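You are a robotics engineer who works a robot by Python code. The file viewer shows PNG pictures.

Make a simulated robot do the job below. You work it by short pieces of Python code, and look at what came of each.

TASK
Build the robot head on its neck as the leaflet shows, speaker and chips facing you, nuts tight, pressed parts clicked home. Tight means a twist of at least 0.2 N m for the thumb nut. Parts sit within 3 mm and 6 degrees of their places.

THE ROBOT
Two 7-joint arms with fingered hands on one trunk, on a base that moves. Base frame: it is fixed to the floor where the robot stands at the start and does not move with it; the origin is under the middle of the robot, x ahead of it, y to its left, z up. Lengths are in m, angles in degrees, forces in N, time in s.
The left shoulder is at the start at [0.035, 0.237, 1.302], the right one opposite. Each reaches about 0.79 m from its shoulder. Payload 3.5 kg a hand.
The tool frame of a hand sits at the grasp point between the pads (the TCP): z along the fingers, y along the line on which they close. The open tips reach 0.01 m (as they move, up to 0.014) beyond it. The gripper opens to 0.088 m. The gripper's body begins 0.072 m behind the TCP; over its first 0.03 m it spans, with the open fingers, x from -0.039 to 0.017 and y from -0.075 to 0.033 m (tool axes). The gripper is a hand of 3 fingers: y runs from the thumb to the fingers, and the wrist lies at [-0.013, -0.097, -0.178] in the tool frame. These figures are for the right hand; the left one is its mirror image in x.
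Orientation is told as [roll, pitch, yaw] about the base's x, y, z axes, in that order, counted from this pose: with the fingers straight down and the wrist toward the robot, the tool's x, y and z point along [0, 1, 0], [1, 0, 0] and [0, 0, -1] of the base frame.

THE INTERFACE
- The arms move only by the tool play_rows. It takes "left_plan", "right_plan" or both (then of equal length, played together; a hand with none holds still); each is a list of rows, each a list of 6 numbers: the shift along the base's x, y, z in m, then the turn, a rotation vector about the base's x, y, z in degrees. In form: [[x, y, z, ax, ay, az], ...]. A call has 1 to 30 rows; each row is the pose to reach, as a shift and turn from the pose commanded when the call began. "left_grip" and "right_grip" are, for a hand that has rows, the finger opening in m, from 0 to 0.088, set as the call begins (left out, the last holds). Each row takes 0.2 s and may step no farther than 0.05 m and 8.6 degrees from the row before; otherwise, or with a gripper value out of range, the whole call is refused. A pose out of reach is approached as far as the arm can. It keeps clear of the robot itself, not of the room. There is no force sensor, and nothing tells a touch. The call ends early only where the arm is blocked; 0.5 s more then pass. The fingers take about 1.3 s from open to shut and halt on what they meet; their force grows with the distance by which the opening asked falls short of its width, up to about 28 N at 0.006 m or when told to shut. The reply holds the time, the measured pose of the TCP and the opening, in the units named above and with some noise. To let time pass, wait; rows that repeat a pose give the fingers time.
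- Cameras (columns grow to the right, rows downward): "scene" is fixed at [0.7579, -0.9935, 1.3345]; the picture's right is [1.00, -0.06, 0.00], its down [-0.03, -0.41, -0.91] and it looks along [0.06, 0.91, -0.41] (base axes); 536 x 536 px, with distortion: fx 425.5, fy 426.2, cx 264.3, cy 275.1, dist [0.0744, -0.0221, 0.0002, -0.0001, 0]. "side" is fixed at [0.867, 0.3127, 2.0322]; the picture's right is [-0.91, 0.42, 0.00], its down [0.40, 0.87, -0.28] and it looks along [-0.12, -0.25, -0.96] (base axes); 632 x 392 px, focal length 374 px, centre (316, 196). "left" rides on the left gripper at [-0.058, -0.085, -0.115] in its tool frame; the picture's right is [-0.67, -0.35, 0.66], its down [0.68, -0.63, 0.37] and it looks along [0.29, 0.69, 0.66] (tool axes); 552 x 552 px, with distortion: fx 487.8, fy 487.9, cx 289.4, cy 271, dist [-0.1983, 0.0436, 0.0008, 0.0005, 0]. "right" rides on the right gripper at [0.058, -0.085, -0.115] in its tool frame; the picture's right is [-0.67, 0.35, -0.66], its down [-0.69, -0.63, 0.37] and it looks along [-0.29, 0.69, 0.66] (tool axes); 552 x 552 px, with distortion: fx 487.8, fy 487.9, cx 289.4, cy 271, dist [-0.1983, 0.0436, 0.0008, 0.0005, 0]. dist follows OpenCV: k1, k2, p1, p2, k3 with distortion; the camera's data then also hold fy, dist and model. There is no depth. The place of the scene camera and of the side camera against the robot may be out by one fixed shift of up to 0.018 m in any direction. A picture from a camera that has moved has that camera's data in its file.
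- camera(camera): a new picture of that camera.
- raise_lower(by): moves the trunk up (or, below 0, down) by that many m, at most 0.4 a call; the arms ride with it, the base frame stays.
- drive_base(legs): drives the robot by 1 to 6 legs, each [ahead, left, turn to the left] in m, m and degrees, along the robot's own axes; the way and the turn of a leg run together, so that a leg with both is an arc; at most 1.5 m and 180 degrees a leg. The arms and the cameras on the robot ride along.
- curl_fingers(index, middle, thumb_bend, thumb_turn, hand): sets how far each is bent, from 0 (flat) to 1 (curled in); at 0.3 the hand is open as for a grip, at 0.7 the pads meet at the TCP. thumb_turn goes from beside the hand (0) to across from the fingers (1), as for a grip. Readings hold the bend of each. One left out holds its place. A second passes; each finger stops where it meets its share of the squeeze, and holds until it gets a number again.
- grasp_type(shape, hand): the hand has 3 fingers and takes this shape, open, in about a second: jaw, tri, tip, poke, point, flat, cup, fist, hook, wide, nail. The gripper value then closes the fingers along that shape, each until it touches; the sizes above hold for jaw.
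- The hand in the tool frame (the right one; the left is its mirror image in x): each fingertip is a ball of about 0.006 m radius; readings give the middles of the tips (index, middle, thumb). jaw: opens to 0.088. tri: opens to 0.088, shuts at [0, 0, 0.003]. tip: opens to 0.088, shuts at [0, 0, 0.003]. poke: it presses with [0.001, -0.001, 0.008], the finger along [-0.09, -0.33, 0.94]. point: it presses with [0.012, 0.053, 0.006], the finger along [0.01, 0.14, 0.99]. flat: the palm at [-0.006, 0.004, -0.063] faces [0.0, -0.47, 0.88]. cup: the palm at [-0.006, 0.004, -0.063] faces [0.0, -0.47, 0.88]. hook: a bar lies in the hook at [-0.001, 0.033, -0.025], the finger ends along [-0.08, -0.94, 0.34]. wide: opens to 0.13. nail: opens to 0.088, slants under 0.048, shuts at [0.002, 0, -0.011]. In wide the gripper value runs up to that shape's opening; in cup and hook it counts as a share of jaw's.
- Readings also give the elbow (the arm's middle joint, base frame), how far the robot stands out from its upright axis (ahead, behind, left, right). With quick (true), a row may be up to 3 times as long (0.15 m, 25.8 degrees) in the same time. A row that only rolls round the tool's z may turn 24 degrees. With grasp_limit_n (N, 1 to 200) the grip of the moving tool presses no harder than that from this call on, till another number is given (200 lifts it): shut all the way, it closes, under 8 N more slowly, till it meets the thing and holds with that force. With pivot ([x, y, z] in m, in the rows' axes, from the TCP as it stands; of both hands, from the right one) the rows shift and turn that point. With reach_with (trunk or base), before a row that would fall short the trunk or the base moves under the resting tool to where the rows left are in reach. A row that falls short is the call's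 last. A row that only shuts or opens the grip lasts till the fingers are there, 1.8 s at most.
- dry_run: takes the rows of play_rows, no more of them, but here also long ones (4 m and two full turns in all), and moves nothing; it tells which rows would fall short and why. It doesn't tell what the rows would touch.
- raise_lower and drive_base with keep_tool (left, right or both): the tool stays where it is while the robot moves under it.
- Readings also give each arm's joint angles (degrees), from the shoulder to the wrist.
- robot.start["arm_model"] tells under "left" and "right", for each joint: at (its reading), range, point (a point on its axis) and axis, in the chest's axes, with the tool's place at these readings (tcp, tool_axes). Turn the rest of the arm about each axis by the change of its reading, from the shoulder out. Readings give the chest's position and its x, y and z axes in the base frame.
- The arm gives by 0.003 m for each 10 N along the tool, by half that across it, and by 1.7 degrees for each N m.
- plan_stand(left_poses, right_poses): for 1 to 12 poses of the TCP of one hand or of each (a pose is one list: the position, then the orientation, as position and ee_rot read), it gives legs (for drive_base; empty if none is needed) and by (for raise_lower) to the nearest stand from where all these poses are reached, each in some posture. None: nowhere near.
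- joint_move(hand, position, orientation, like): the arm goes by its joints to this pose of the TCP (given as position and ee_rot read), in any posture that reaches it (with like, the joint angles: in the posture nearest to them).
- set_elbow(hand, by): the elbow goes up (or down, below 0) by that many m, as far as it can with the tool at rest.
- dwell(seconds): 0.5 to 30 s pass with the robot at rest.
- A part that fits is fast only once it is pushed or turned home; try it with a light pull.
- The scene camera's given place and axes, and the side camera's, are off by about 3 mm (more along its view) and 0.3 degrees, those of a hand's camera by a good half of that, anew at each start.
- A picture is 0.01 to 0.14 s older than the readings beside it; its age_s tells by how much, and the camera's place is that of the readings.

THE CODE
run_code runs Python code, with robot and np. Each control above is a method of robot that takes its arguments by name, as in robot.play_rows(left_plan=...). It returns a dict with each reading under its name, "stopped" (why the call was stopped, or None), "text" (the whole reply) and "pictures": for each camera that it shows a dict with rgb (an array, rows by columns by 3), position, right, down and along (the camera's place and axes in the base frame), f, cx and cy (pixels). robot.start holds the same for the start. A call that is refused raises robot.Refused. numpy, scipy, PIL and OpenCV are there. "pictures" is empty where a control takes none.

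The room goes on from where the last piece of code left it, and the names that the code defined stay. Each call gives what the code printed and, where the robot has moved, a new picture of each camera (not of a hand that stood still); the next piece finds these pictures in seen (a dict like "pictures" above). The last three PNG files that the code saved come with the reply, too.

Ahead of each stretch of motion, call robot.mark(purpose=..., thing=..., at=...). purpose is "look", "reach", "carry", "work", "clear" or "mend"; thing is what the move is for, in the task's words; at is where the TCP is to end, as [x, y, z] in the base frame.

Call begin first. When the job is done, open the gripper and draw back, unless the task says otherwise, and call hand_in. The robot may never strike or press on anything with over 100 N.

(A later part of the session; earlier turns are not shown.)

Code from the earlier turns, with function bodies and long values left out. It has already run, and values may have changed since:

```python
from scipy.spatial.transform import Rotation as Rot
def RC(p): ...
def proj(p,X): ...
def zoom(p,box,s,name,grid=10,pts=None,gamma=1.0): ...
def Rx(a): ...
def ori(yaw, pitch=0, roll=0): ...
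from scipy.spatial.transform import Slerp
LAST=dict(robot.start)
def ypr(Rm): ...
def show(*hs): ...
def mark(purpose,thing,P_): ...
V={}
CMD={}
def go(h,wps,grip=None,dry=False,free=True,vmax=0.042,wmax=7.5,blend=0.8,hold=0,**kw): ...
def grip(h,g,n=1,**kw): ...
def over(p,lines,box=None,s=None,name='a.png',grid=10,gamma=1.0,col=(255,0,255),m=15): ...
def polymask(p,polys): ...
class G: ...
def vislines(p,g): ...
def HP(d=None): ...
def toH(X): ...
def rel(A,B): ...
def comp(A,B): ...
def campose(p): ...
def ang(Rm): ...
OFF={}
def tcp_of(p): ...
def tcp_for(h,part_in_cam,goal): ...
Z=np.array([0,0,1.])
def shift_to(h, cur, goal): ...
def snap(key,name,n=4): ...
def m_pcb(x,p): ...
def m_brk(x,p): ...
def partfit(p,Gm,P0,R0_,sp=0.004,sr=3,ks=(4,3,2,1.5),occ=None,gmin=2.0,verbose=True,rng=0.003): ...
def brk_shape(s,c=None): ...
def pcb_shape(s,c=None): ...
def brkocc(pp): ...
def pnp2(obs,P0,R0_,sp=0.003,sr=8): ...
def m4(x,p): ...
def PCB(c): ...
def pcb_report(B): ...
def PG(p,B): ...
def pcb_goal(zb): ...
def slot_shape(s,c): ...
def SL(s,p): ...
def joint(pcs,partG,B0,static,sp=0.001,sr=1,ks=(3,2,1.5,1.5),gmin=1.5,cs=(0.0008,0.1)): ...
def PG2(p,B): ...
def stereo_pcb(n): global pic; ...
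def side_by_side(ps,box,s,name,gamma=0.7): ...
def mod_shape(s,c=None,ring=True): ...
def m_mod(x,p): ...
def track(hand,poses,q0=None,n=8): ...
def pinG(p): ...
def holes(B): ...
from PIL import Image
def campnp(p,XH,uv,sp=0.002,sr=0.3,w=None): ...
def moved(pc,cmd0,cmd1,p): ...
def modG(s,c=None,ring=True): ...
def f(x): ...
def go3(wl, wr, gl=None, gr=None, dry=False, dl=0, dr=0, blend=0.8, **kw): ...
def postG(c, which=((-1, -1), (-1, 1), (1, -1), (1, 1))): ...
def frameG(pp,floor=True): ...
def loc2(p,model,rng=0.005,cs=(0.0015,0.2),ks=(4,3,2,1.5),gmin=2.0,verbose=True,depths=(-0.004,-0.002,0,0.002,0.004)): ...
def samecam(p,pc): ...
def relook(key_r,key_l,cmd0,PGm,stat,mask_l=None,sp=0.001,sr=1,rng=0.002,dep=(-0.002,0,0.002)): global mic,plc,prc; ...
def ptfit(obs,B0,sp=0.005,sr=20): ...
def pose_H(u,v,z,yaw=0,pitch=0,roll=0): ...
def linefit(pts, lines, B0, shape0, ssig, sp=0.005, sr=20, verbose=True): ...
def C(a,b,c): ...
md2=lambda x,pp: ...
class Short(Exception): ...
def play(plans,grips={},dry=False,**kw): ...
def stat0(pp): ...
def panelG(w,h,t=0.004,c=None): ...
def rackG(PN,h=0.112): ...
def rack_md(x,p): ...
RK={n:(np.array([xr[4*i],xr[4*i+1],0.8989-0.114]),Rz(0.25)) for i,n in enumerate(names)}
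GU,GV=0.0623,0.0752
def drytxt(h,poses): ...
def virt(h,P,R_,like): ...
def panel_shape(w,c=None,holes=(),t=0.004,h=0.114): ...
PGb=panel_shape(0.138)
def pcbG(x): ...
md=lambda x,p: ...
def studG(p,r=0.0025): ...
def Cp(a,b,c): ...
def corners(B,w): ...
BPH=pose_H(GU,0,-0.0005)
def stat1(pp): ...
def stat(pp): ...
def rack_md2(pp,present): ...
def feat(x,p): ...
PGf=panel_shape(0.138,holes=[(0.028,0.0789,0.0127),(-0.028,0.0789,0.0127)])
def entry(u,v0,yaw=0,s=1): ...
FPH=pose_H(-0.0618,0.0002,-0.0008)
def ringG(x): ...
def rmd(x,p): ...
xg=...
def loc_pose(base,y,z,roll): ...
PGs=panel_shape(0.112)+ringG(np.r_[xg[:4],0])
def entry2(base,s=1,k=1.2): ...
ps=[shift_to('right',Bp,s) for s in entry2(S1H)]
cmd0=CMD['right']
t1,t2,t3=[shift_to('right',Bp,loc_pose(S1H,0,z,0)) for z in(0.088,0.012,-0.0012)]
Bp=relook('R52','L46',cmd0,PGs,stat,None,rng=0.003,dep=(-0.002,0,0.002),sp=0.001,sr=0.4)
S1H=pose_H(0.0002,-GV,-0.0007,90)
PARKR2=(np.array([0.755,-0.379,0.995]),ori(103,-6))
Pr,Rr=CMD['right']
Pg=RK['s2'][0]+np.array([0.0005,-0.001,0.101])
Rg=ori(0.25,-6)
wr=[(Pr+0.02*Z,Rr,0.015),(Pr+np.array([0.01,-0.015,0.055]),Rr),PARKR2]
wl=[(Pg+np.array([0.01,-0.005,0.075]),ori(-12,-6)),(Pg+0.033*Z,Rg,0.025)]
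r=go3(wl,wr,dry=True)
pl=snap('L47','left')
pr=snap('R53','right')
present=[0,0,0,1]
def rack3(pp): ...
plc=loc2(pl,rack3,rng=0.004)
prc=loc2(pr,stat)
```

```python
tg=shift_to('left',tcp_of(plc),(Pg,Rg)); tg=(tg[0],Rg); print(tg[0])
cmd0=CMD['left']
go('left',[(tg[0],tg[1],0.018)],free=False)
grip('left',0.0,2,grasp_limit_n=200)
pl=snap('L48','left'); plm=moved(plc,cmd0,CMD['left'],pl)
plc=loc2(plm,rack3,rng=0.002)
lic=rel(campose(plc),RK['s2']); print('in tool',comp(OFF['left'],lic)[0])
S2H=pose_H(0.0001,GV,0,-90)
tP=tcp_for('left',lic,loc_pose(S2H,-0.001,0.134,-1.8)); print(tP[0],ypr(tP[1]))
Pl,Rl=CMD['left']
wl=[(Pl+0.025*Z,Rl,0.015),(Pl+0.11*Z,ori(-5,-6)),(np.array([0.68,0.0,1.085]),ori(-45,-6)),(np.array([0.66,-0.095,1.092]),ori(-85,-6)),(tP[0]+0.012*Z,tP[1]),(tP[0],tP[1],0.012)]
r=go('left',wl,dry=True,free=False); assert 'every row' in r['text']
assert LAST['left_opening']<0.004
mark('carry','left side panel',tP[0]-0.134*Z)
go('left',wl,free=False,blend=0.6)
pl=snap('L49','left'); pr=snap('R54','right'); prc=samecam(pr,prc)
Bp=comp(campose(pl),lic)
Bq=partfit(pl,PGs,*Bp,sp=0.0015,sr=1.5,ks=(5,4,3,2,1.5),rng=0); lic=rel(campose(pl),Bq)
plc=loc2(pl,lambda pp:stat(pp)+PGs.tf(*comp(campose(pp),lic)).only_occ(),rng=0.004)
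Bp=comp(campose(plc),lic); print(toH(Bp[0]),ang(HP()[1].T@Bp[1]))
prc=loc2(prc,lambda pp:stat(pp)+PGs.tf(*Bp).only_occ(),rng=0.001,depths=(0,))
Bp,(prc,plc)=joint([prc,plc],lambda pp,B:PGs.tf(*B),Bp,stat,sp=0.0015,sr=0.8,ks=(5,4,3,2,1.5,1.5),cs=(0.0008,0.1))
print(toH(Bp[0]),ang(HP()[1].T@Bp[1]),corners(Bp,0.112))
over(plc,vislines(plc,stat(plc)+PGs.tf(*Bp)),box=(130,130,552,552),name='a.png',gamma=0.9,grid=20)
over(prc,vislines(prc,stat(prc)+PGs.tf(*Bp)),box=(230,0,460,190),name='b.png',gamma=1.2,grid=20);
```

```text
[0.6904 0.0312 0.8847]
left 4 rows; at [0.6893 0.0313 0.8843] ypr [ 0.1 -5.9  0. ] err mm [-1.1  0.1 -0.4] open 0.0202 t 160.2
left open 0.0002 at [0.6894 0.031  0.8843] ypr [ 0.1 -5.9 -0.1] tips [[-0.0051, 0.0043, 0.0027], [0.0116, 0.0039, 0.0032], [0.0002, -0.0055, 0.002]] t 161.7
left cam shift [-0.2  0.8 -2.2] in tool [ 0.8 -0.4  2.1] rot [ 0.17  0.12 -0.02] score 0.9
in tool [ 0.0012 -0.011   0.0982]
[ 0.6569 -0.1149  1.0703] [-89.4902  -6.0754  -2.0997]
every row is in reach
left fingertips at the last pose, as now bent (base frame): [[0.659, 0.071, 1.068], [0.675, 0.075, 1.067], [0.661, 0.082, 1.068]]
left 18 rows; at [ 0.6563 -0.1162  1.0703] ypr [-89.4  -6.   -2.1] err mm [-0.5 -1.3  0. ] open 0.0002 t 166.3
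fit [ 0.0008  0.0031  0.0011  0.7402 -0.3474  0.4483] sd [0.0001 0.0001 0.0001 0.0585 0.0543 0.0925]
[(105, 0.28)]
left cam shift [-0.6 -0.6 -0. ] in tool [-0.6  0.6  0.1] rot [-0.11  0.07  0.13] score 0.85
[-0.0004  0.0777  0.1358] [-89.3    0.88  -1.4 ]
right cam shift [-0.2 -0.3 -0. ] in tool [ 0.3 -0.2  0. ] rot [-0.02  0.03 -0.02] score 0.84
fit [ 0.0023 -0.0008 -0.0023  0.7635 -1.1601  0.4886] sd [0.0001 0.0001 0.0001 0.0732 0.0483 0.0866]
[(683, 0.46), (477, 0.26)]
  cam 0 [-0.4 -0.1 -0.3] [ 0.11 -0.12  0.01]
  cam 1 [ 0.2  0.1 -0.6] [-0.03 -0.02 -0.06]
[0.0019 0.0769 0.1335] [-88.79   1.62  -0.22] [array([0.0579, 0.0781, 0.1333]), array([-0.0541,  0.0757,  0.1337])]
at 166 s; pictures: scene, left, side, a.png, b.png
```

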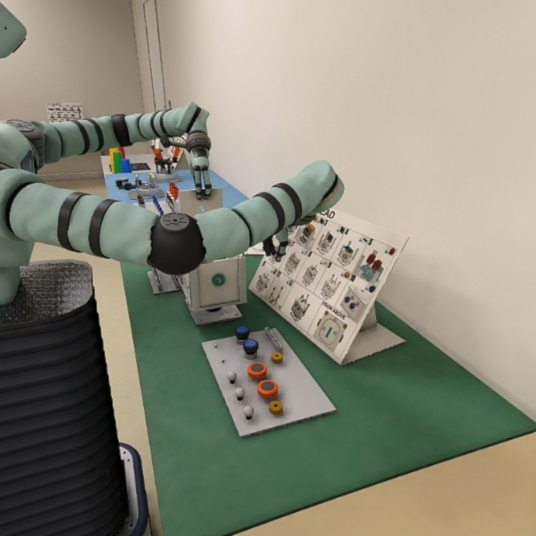

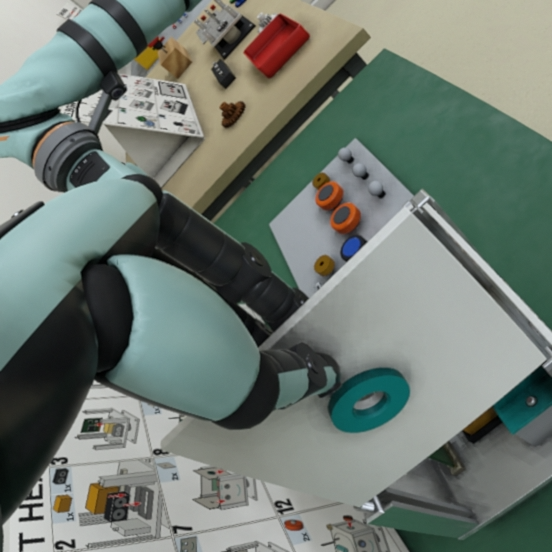

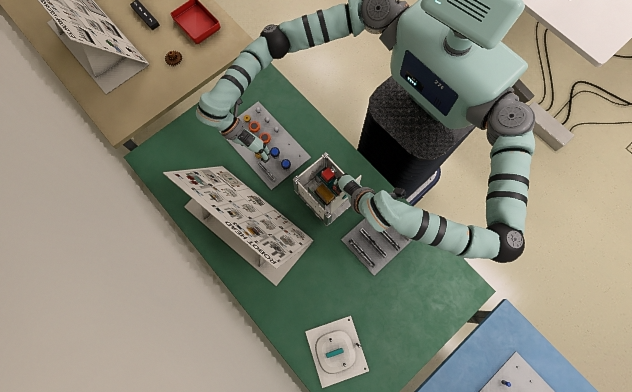

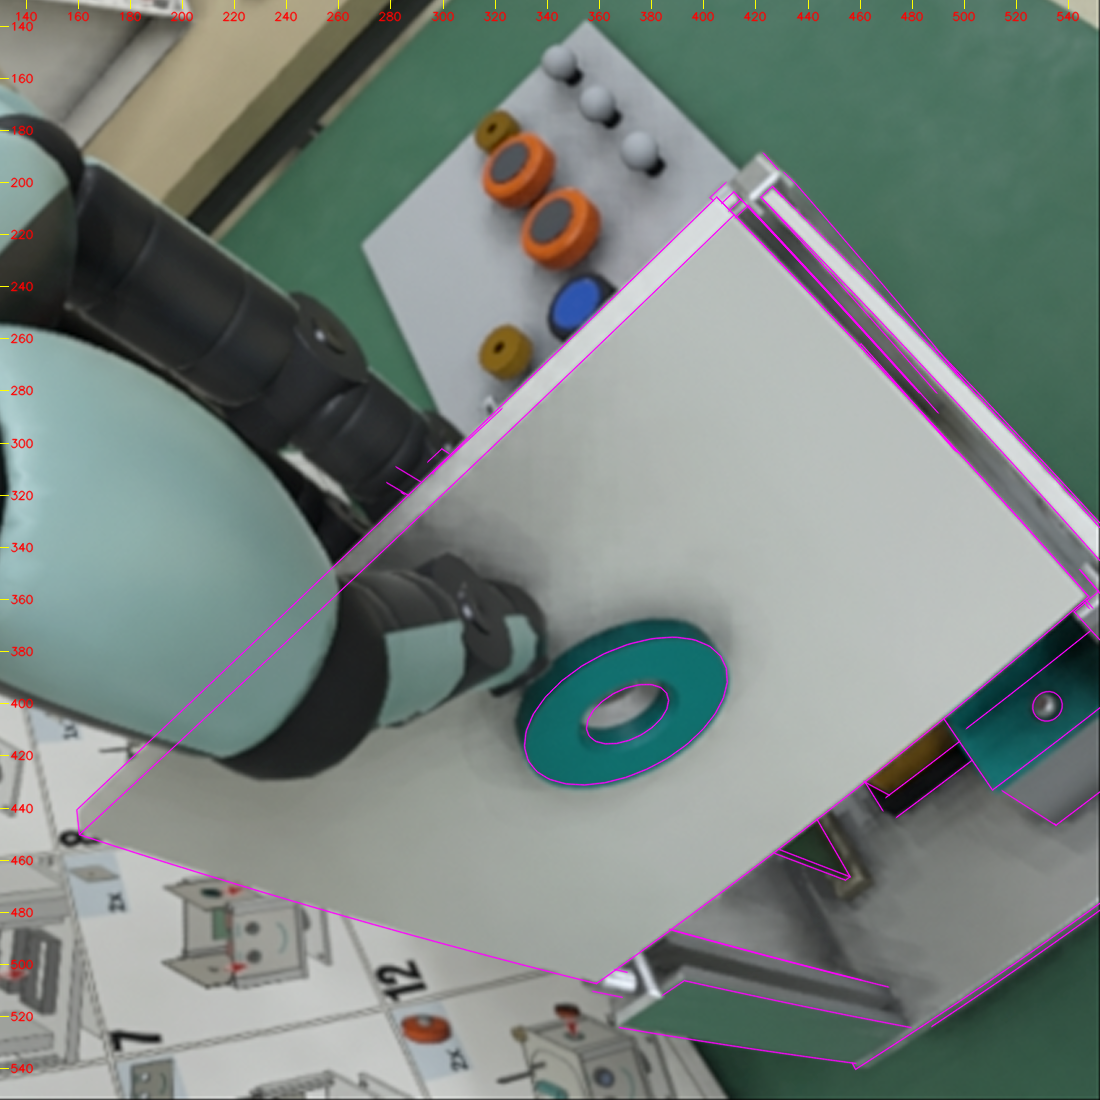

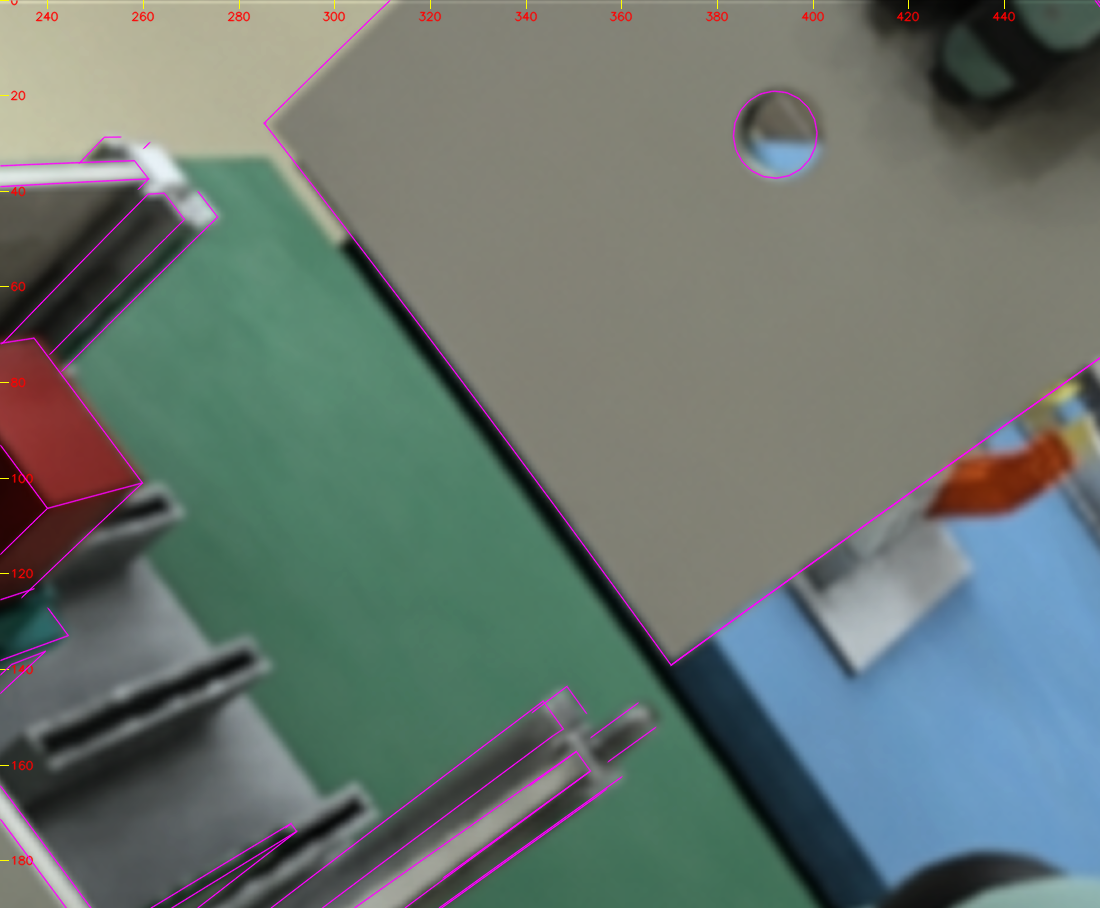

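```python
lic=rel(campose(plc),Bp)
def relookL(key_l,key_r,cmd0,PGm,stat,mask_r=None,sp=0.001,sr=1,rng=0.002,dep=(-0.002,0,0.002),ks=(3,2,1.5)):
    global prc,plc,lic
    pl=snap(key_l,'left'); pr=snap(key_r,'right')
    if mask_r is not None: pr['mask']=polymask(pr,mask_r)
    plm=moved(plc,cmd0,CMD['left'],pl); prm=samecam(pr,prc)
    plc=loc2(plm,lambda pp:stat(pp)+PGm.tf(*comp(campose(pp),lic)).only_occ(),rng=rng,depths=dep)
    B=comp(campose(plc),lic); print('by the hand',toH(B[0]),ang(HP()[1].T@B[1]))
    prc=loc2(prm,lambda pp:stat(pp)+PGm.tf(*B).only_occ(),rng=0.001,depths=(0,))
    B,(prc,plc)=joint([prc,plc],lambda pp,B:PGm.tf(*B),B,stat,sp=sp,sr=sr,ks=ks)
    print('part in H',toH(B[0]),ang(HP()[1].T@B[1])); return B
seq=[loc_pose(S2H,0.0003,0.131,-1.0),loc_pose(S2H,-0.001,0.125,-2),loc_pose(S2H,-0.0013,0.1198,-2.4)]
seq[0]=(seq[0][0]+np.array([0,0.0007,0]),Slerp([0,1],Rot.from_matrix([Bp[1],seq[0][1]]))(0.6).as_matrix())
cmd0=CMD['left']
play({'left':[shift_to('left',Bp,s) for s in seq]}); show()
Bp=relookL('L50','R55',cmd0,PGs,stat,rng=0.002,dep=(0,),sp=0.001,sr=0.5); print(corners(Bp,0.112))
over(plc,vislines(plc,stat(plc)+PGs.tf(*Bp)),box=(310,320,552,552),name='a.png',gamma=0.9,grid=20)
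over(prc,vislines(prc,stat(prc)+PGs.tf(*Bp)),box=(230,10,400,180),name='b.png',gamma=1.0,grid=20);
```

```text
left [ 0.6563 -0.1137  1.0552] ypr [-90.4  -7.7  -4.3] open 0.0002 q [82.1, 58.2, -60.3, 99.3, 141.1, -73.0, -17.2] elb [0.503 0.229 1.187]
right [ 0.7535 -0.3789  0.9966] ypr [103.4  -6.1   0.2] open 0.0204 q [69.9, 48.8, -40.9, 63.7, 148.6, -112.2, -38.5] elb [ 0.521 -0.574  1.119]
t 167.4 base [ 0.1955 -0.1846] 0.6 chest [ 0.2055 -0.1862  1.1693]
left cam shift [-0.7  0.5 -1.5] in tool [-0.6 -0.7  1.5] rot [ 0.13 -0.07  0.09] score 0.81
by the hand [-0.0018  0.0752  0.1185] [-90.1   -0.12  -2.32]
right cam shift [0.4 0.  0.7] in tool [-0.4  0.  -0.7] rot [-0.03 -0.16  0.08] score 0.84
fit [ 0.0002  0.0005  0.0008 -0.2014  0.1885 -0.0996] sd [0.0001 0.0001 0.0001 0.0697 0.0534 0.0904]
[(694, 0.47), (402, 0.23)]
  cam 0 [-0.2  0.2  0.1] [-0.02 -0.08  0.03]
  cam 1 [0.6 0.1 0.2] [ 0.01  0.1  -0.08]
part in H [-0.0016  0.0757  0.1194] [-90.2   -0.32  -2.51]
[array([0.0543, 0.0755, 0.1169]), array([-0.0576,  0.0759,  0.1218])]
at 167 s; pictures: scene, left, side, a.png, b.png
```

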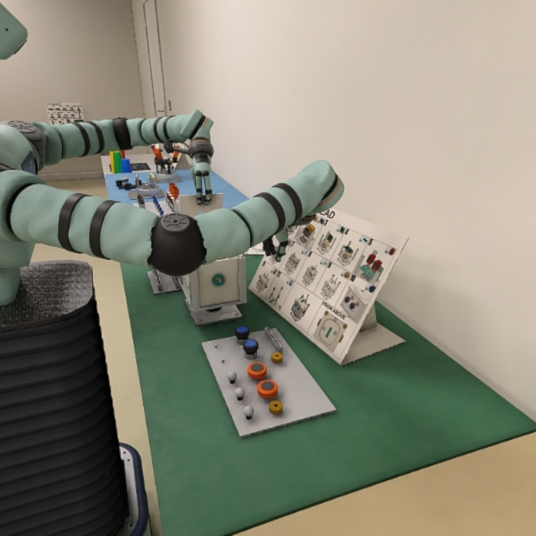

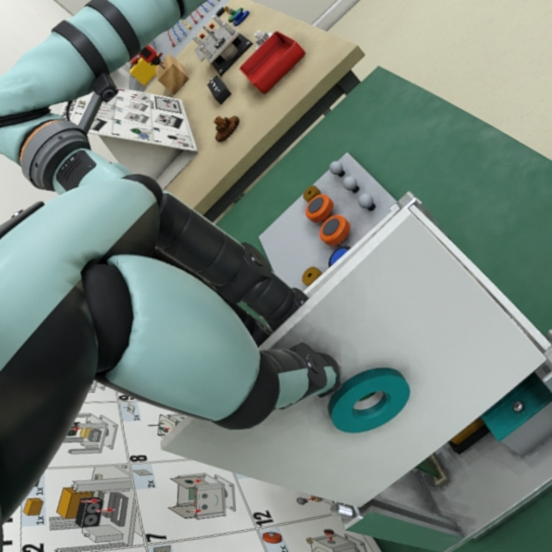

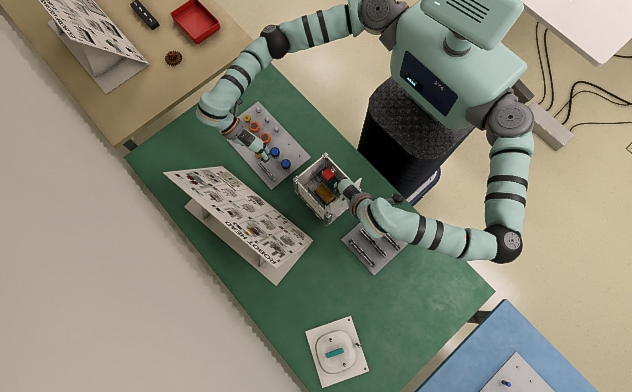

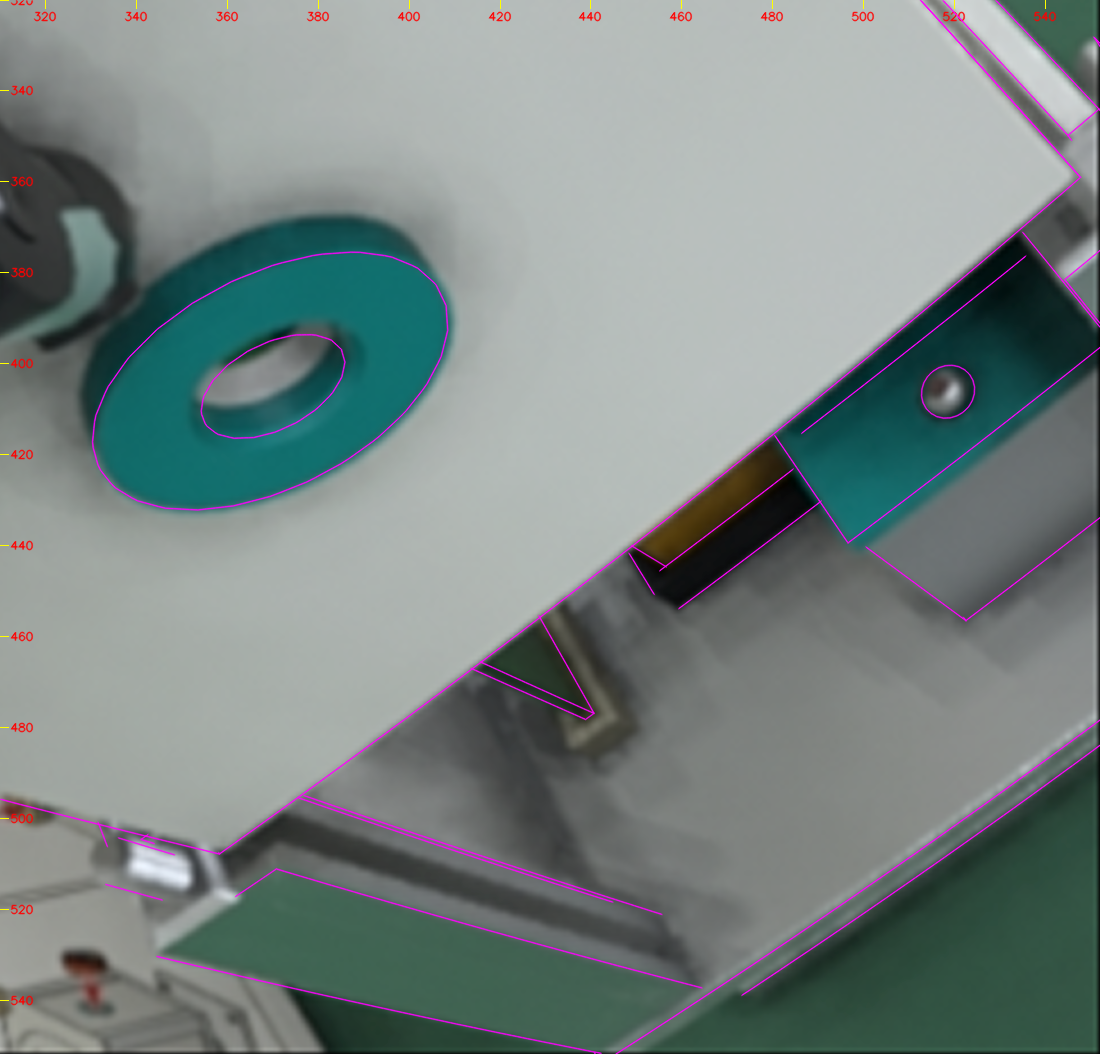

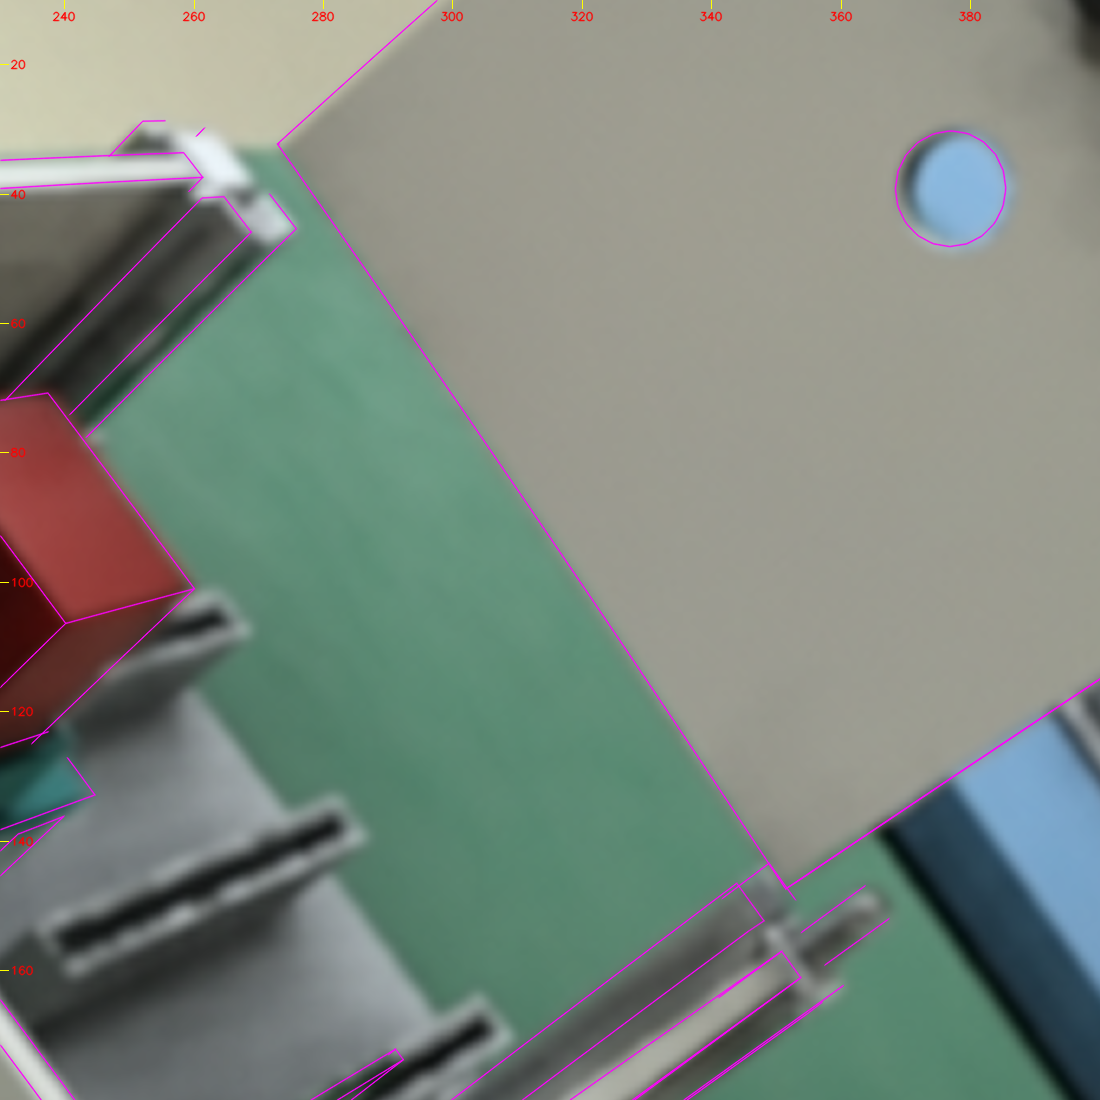

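```python
lic=rel(campose(plc),Bp)
cmd0=CMD['left']
play({'left':[shift_to('left',Bp,s) for s in entry2(S2H,-1)[2:]]}); show()
Bp=relookL('L51','R56',cmd0,PGs,stat,rng=0.002,dep=(0,),sp=0.001,sr=0.5); print(corners(Bp,0.112))
over(plc,vislines(plc,stat(plc)+PGs.tf(*Bp)),box=(290,300,552,552),name='a.png',gamma=0.9,grid=20)
over(prc,vislines(prc,stat(prc)+PGs.tf(*Bp)),box=(230,10,400,180),name='b.png',gamma=1.0,grid=20);
```

```text
left [ 0.6564 -0.1149  1.042 ] ypr [-90.8  -7.5  -2. ] open 0.0002 q [80.4, 58.4, -60.3, 101.5, 136.9, -70.3, -18.1] elb [0.501 0.232 1.178]
right [ 0.7538 -0.379   0.9964] ypr [103.4  -6.1   0.2] open 0.0204 q [69.9, 48.8, -40.9, 63.6, 148.6, -112.2, -38.5] elb [ 0.521 -0.574  1.119]
t 168.8 base [ 0.1955 -0.1846] 0.6 chest [ 0.2056 -0.1863  1.1693]
left cam shift [0.4 0.7 0. ] in tool [ 0.4 -0.7 -0.1] rot [ 0.14 -0.14  0.18] score 0.87
by the hand [0.0013 0.0752 0.1059] [-90.14  -0.15  -0.18]
right cam shift [ 0.7 -0.2 -0.1] in tool [-0.6 -0.4  0.1] rot [ 0.04 -0.06  0.11] score 0.84
fit [-0.0006 -0.0002 -0.0001 -0.0116  0.4662  0.1289] sd [0.0001 0.0001 0.0001 0.0679 0.0514 0.0869]
[(711, 0.48), (455, 0.2)]
  cam 0 [-0.1 -0.   0.2] [ 0.   -0.09  0.05]
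  cam 1 [0.6 0.  0.1] [ 0.01  0.11 -0.07]
part in H [0.0007 0.075  0.1058] [-90.01  -0.16  -0.64]
[array([0.0567, 0.075 , 0.1052]), array([-0.0553,  0.075 ,  0.1065])]
at 169 s; pictures: scene, left, side, a.png, b.png
```

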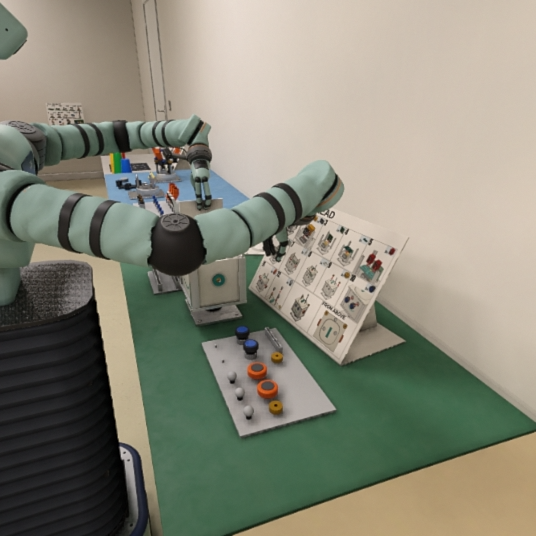

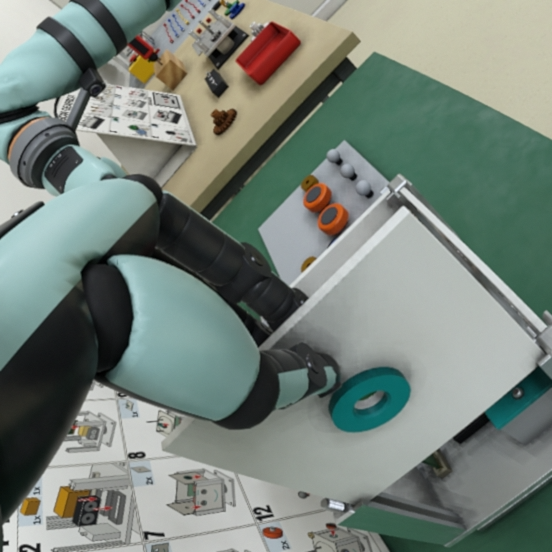

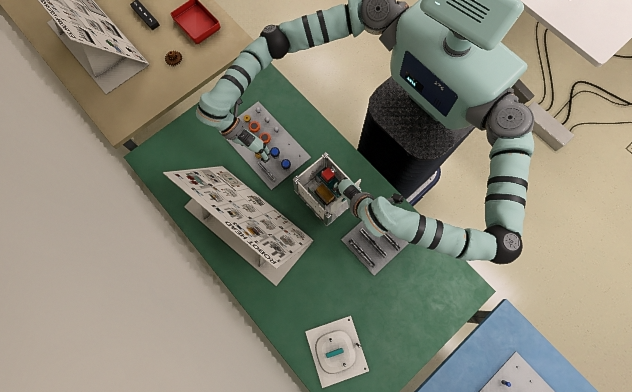

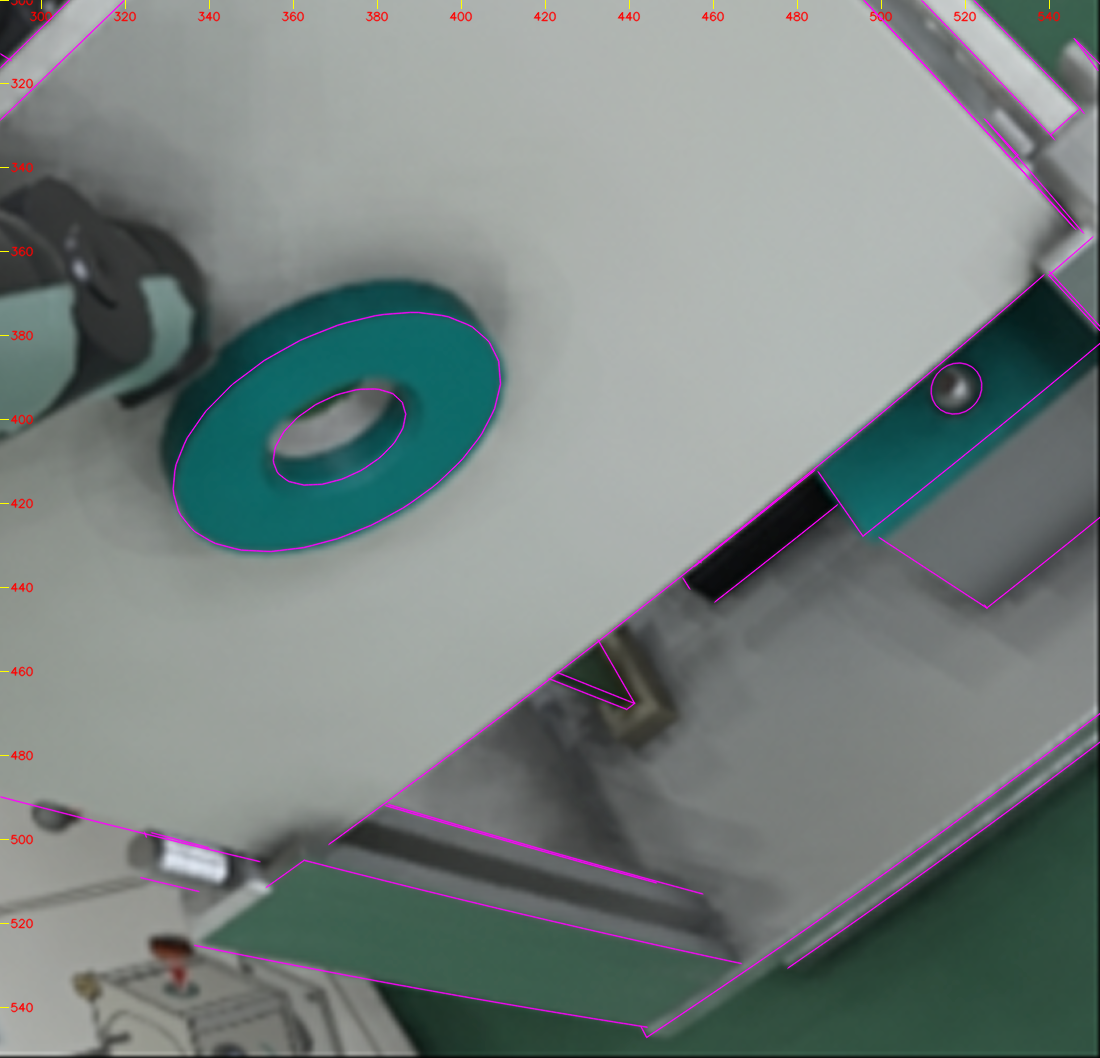

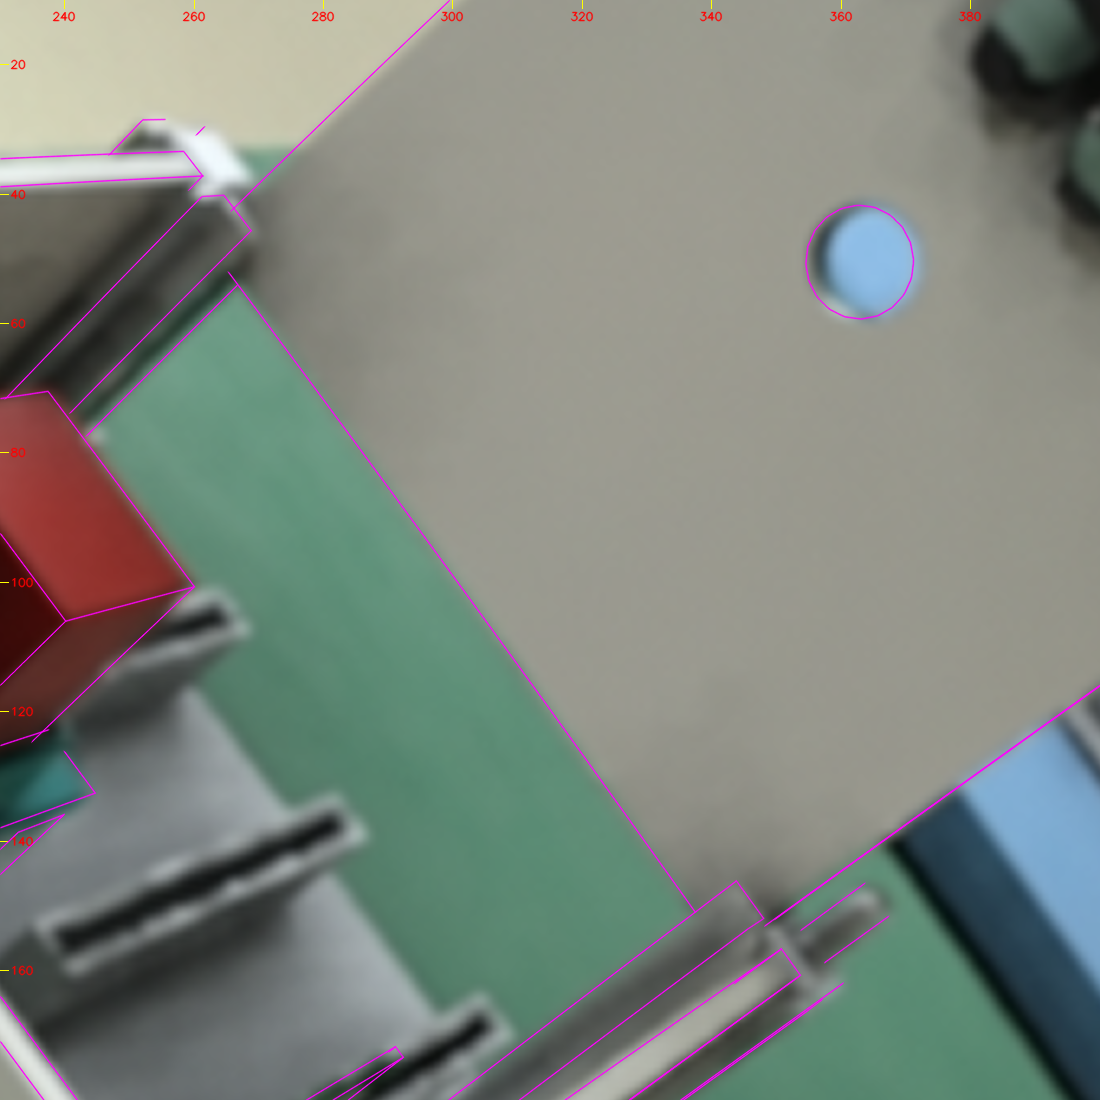

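```python
cmd0=CMD['left']
cur=(Bp[0]+np.array([0.0003,0,0]),Bp[1]@Rx(0.15))
t1,t2,t3=[shift_to('left',cur,loc_pose(S2H,0,z,0)) for z in(0.088,0.012,-0.0012)]
wl=[(*t1,0.012),(*t2,0.022),(*t3,0.008)]
r=go('left',wl,dry=True,free=False); assert 'every row' in r['text']
go('left',wl,free=False,blend=0.5)
Bp=relookL('L52','R57',cmd0,PGs,stat,rng=0.003,sp=0.001,sr=0.5); print(corners(Bp,0.112))
S2H=pose_H(0.0002,GV,-0.0007,-90)
over(prc,vislines(prc,stat(prc)+PGs.tf(*S2H)),box=(200,0,400,200),name='b.png',gamma=0.7,grid=20);
over(plc,vislines(plc,stat(plc)+PGs.tf(*S2H)),box=(60,100,552,552),name='c.png',gamma=0.9,grid=20);
```

```text
every row is in reach
left fingertips at the last pose, as now bent (base frame): [[0.656, 0.07, 0.933], [0.673, 0.074, 0.933], [0.658, 0.081, 0.933]]
left 9 rows; at [ 0.6562 -0.1156  0.9337] ypr [-90.8  -7.3  -1.7] err mm [ 2.1 -0.7 -2. ] open 0.0002 t 170.9
left cam shift [ 0.3 -0.3 -0.5] in tool [0.4 0.2 0.5] rot [-0.03 -0.07 -0.11] score 0.85
by the hand [ 0.001   0.0751 -0.0015] [-90.09  -0.04   0.17]
right cam shift [0.4 0.6 0.4] in tool [-0.5  0.5 -0.4] rot [-0.03 -0.16  0.1 ] score 0.83
fit [-0.0012 -0.0003 -0.0006  0.1682  0.1362  0.1757] sd [0.0001 0.0002 0.0001 0.1458 0.0743 0.1877]
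[(685, 0.47), (537, 0.33)]
  cam 0 [0.  0.  0.2] [-0.06  0.03 -0.02]
  cam 1 [-0.   0.  -0.1] [-0.01 -0.01  0.01]
part in H [-0.0002  0.0748 -0.002 ] [-89.91   0.13   0.04]
[array([ 0.0558,  0.0749, -0.002 ]), array([-0.0562,  0.0747, -0.0021])]
at 171 s; pictures: scene, left, side, b.png, c.png
```

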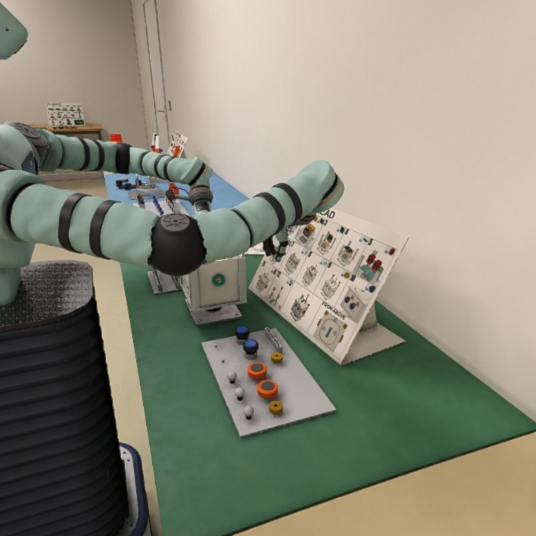

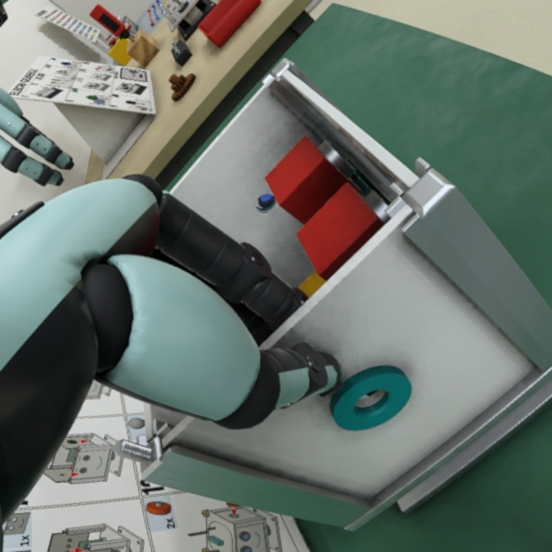

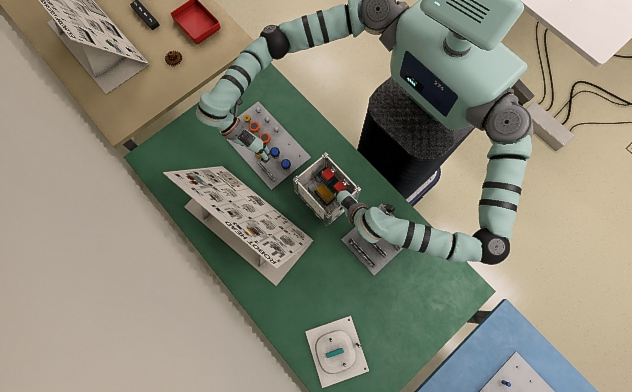

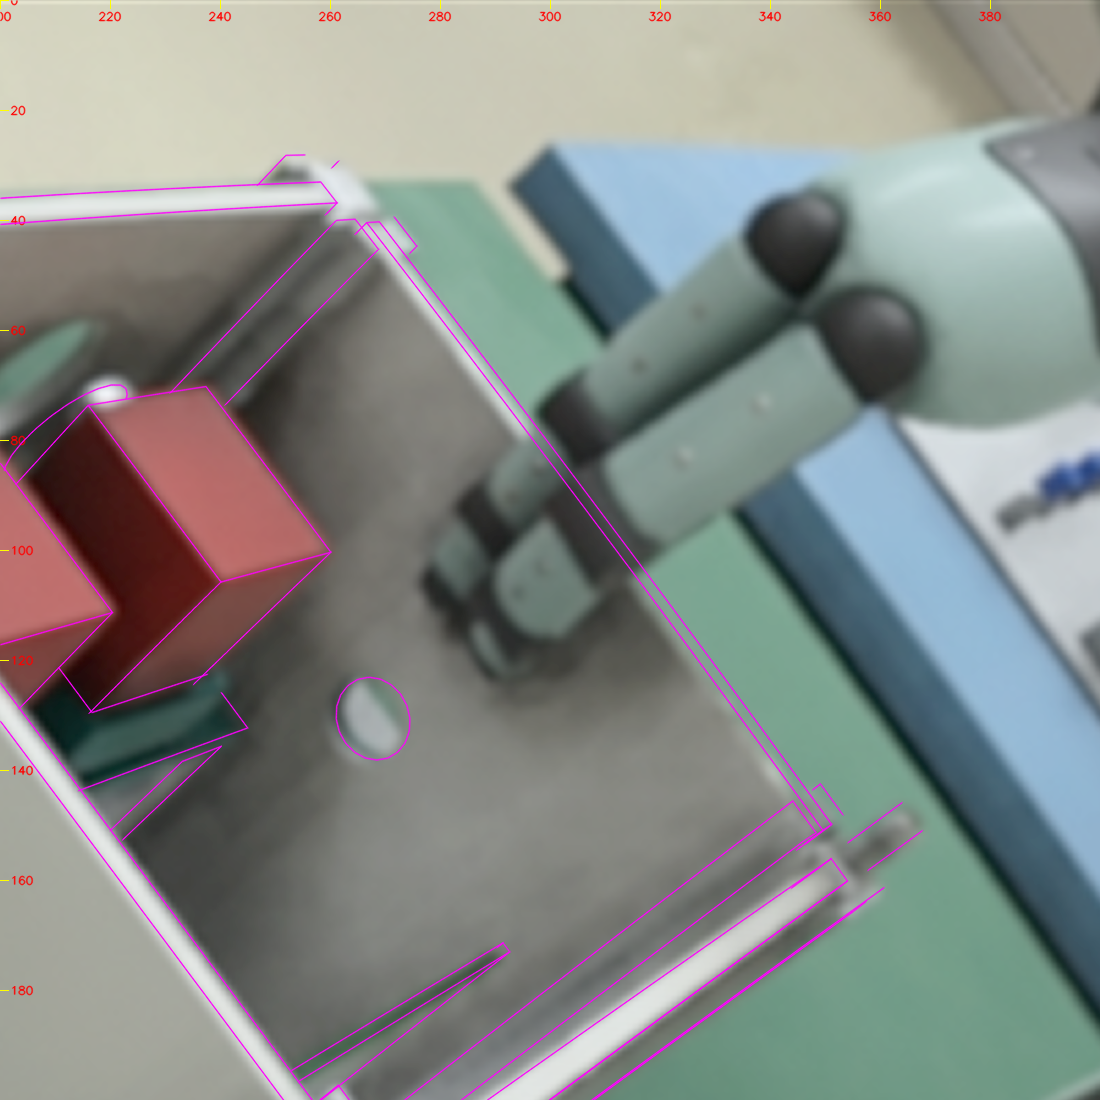

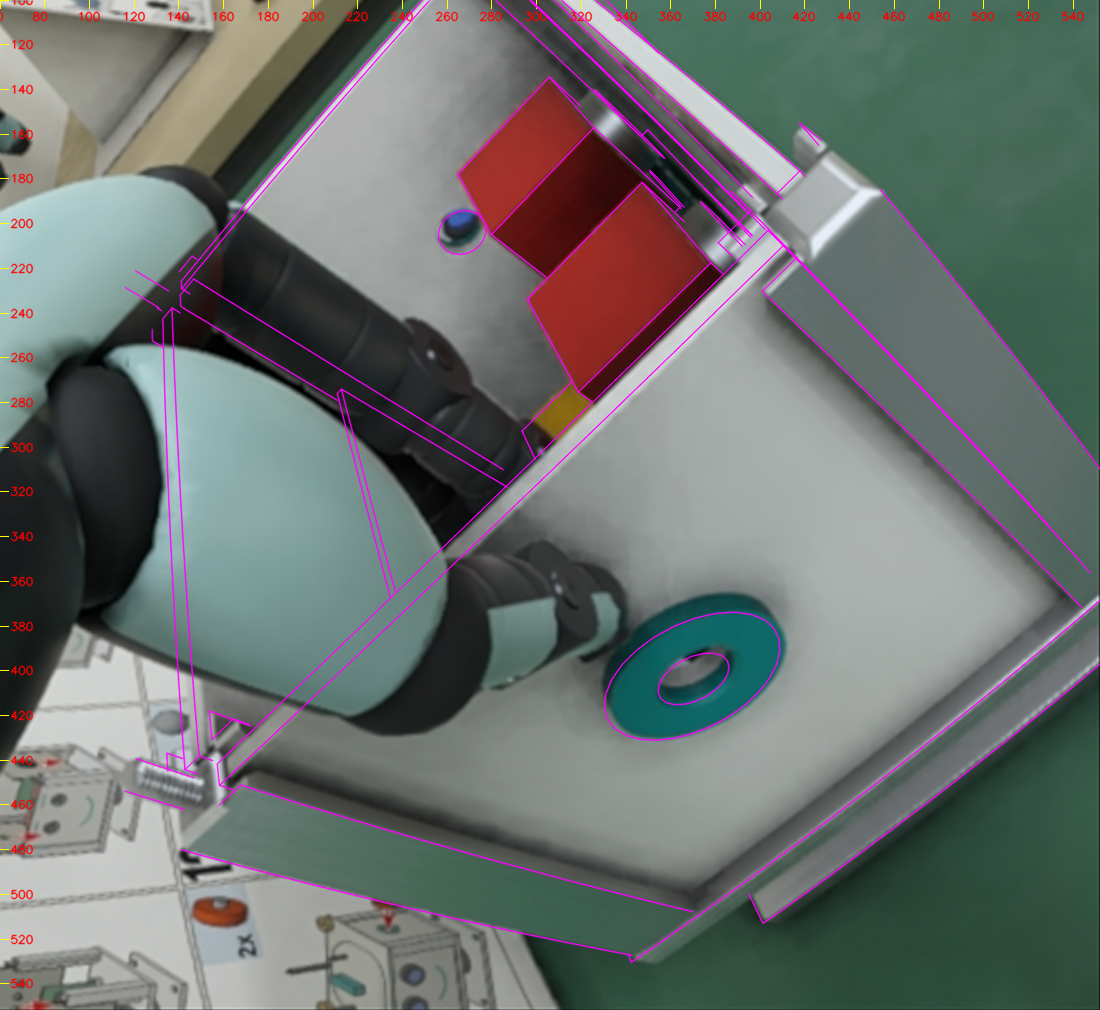

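```python
S2H=pose_H(0.0002,GV,-0.0012,-90)
PANELS=PGb.tf(*BPH)+PGf.tf(*FPH)+PGs.tf(*S1H)+PGs.tf(*S2H)
V['R57c']=prc; V['L52c']=plc
LC=np.array([0.967,0.207,0.80])
ims=[]
for k in V:
    p=V[k]
    if 'name' not in p: continue
    c=(LC-p['position'])@RC(p).T
    if c[2]>0 and np.hypot(c[0],c[1])<0.9*c[2]:
        q=proj(p,LC)[0]; H_,W_=p['rgb'].shape[:2]
        if 0<q[0]<W_ and 0<q[1]<H_: print(k,q.round(0),round(c[2],2),end='; ')
pd=snap('D30','side')
def crop(p,r=0.13,s=540):
    q=proj(p,LC)[0]; d=np.linalg.norm(LC-p['position']); R_=r/d*p['f']
    return zoom(p,(q[0]-R_,q[1]-R_,q[0]+R_+0.01,q[1]+R_+0.01),s/(2*R_),None,gamma=1.2,grid=20)[:s,:s]
Image.fromarray(np.concatenate([np.concatenate([crop(pd),crop(V['R48c'])],1),np.concatenate([crop(V['L1']),crop(V['L2'])],1)],0)).save('a.png')
```

```text
L1 [354. 107.] 0.77; sd1 [335. 355.] 1.14; sc1 [268. 241.] 1.56; L2 [306.  62.] 0.69; L3 [306.  62.] 0.69; R6 [375.  93.] 0.78; L4 [226. 311.] 0.59; sc2 [268. 241.] 1.56; R8 [507. 291.] 0.58; R9 [527. 286.] 0.56; R10 [527. 286.] 0.56; sc3 [268. 241.] 1.56; L8 [ 37. 349.] 0.58; L9 [ 23. 348.] 0.56; sd2 [335. 355.] 1.14; L12 [ 59. 368.] 0.6; L13 [ 34. 381.] 0.56; L14 [150.  94.] 0.48; L15 [114.  68.] 0.45; L16 [115.  70.] 0.45; sc4 [268. 241.] 1.56; sd4 [335. 355.] 1.14; S23 [268. 241.] 1.56; D23 [335. 355.] 1.14; R26 [529. 304.] 0.61; R27 [533. 305.] 0.61; R28 [535. 297.] 0.6; R29 [483. 292.] 0.64; R30 [518. 292.] 0.62; R31 [528. 127.] 0.81; R32 [536. 124.] 0.8; R34 [517. 334.] 0.58; R35 [509. 333.] 0.58; R36 [508. 334.] 0.58; R36c [504. 331.] 0.58; R26c [528. 305.] 0.61; R29c [482. 293.] 0.64; R34c [515. 332.] 0.58; R37 [198.  11.] 0.46; R43 [211.   7.] 0.5; R43c [211.   5.] 0.5; R48 [168.  23.] 0.42; R48c [169.  19.] 0.42; R50 [390. 331.] 0.75; R51 [390. 320.] 0.74; R52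 [447. 293.] 0.68; L47 [183. 309.] 0.49; R53 [437. 299.] 0.76; L48 [153. 294.] 0.46; R54 [437. 298.] 0.76; R55 [437. 299.] 0.76; R56 [437. 298.] 0.76; R57 [437. 299.] 0.76; R57c [439. 294.] 0.76;
at 171 s; pictures: a.png
```

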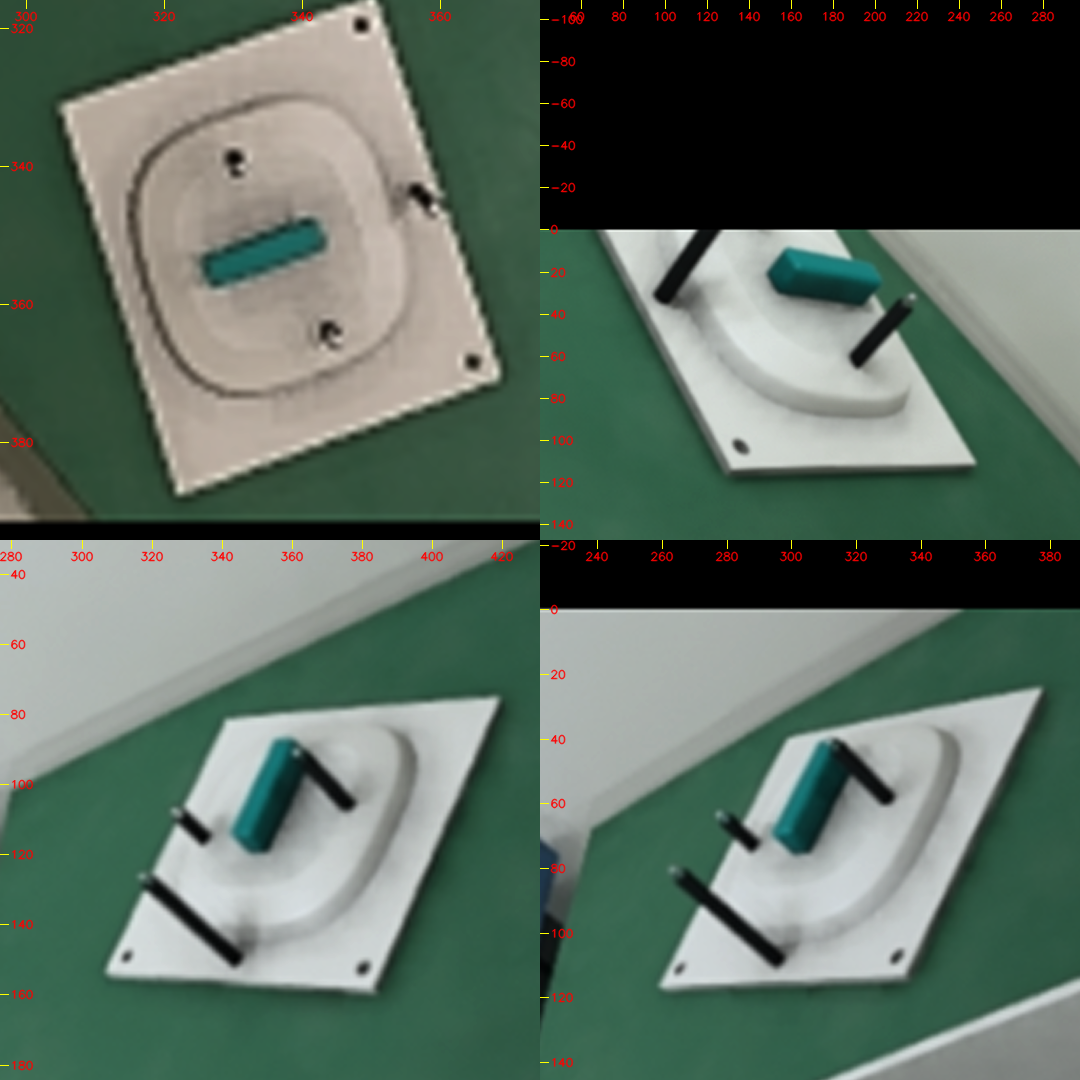

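```python
zoom(V['L15'],(30,0,230,160),5.5,'a.png',gamma=1.2)
zoom(V['R48c'],(60,0,260,125),5.5,'b.png',gamma=1.2)
zoom(V['L2'],(250,15,385,125),8,'c.png',gamma=1.2)
for k in('L1','L2','L14','L15','R48c'): print(k,V[k]['position'],'raw' in V[k])
```

```text
L1 [ 0.4186 -0.1755  1.2791] True
L2 [ 0.4193 -0.1784  1.159 ] True
L14 [0.4625 0.2623 0.9539] True
L15 [0.4645 0.2594 0.9101] True
R48c [0.5433 0.0904 1.0254] True
at 171 s; pictures: a.png, b.png, c.png
```

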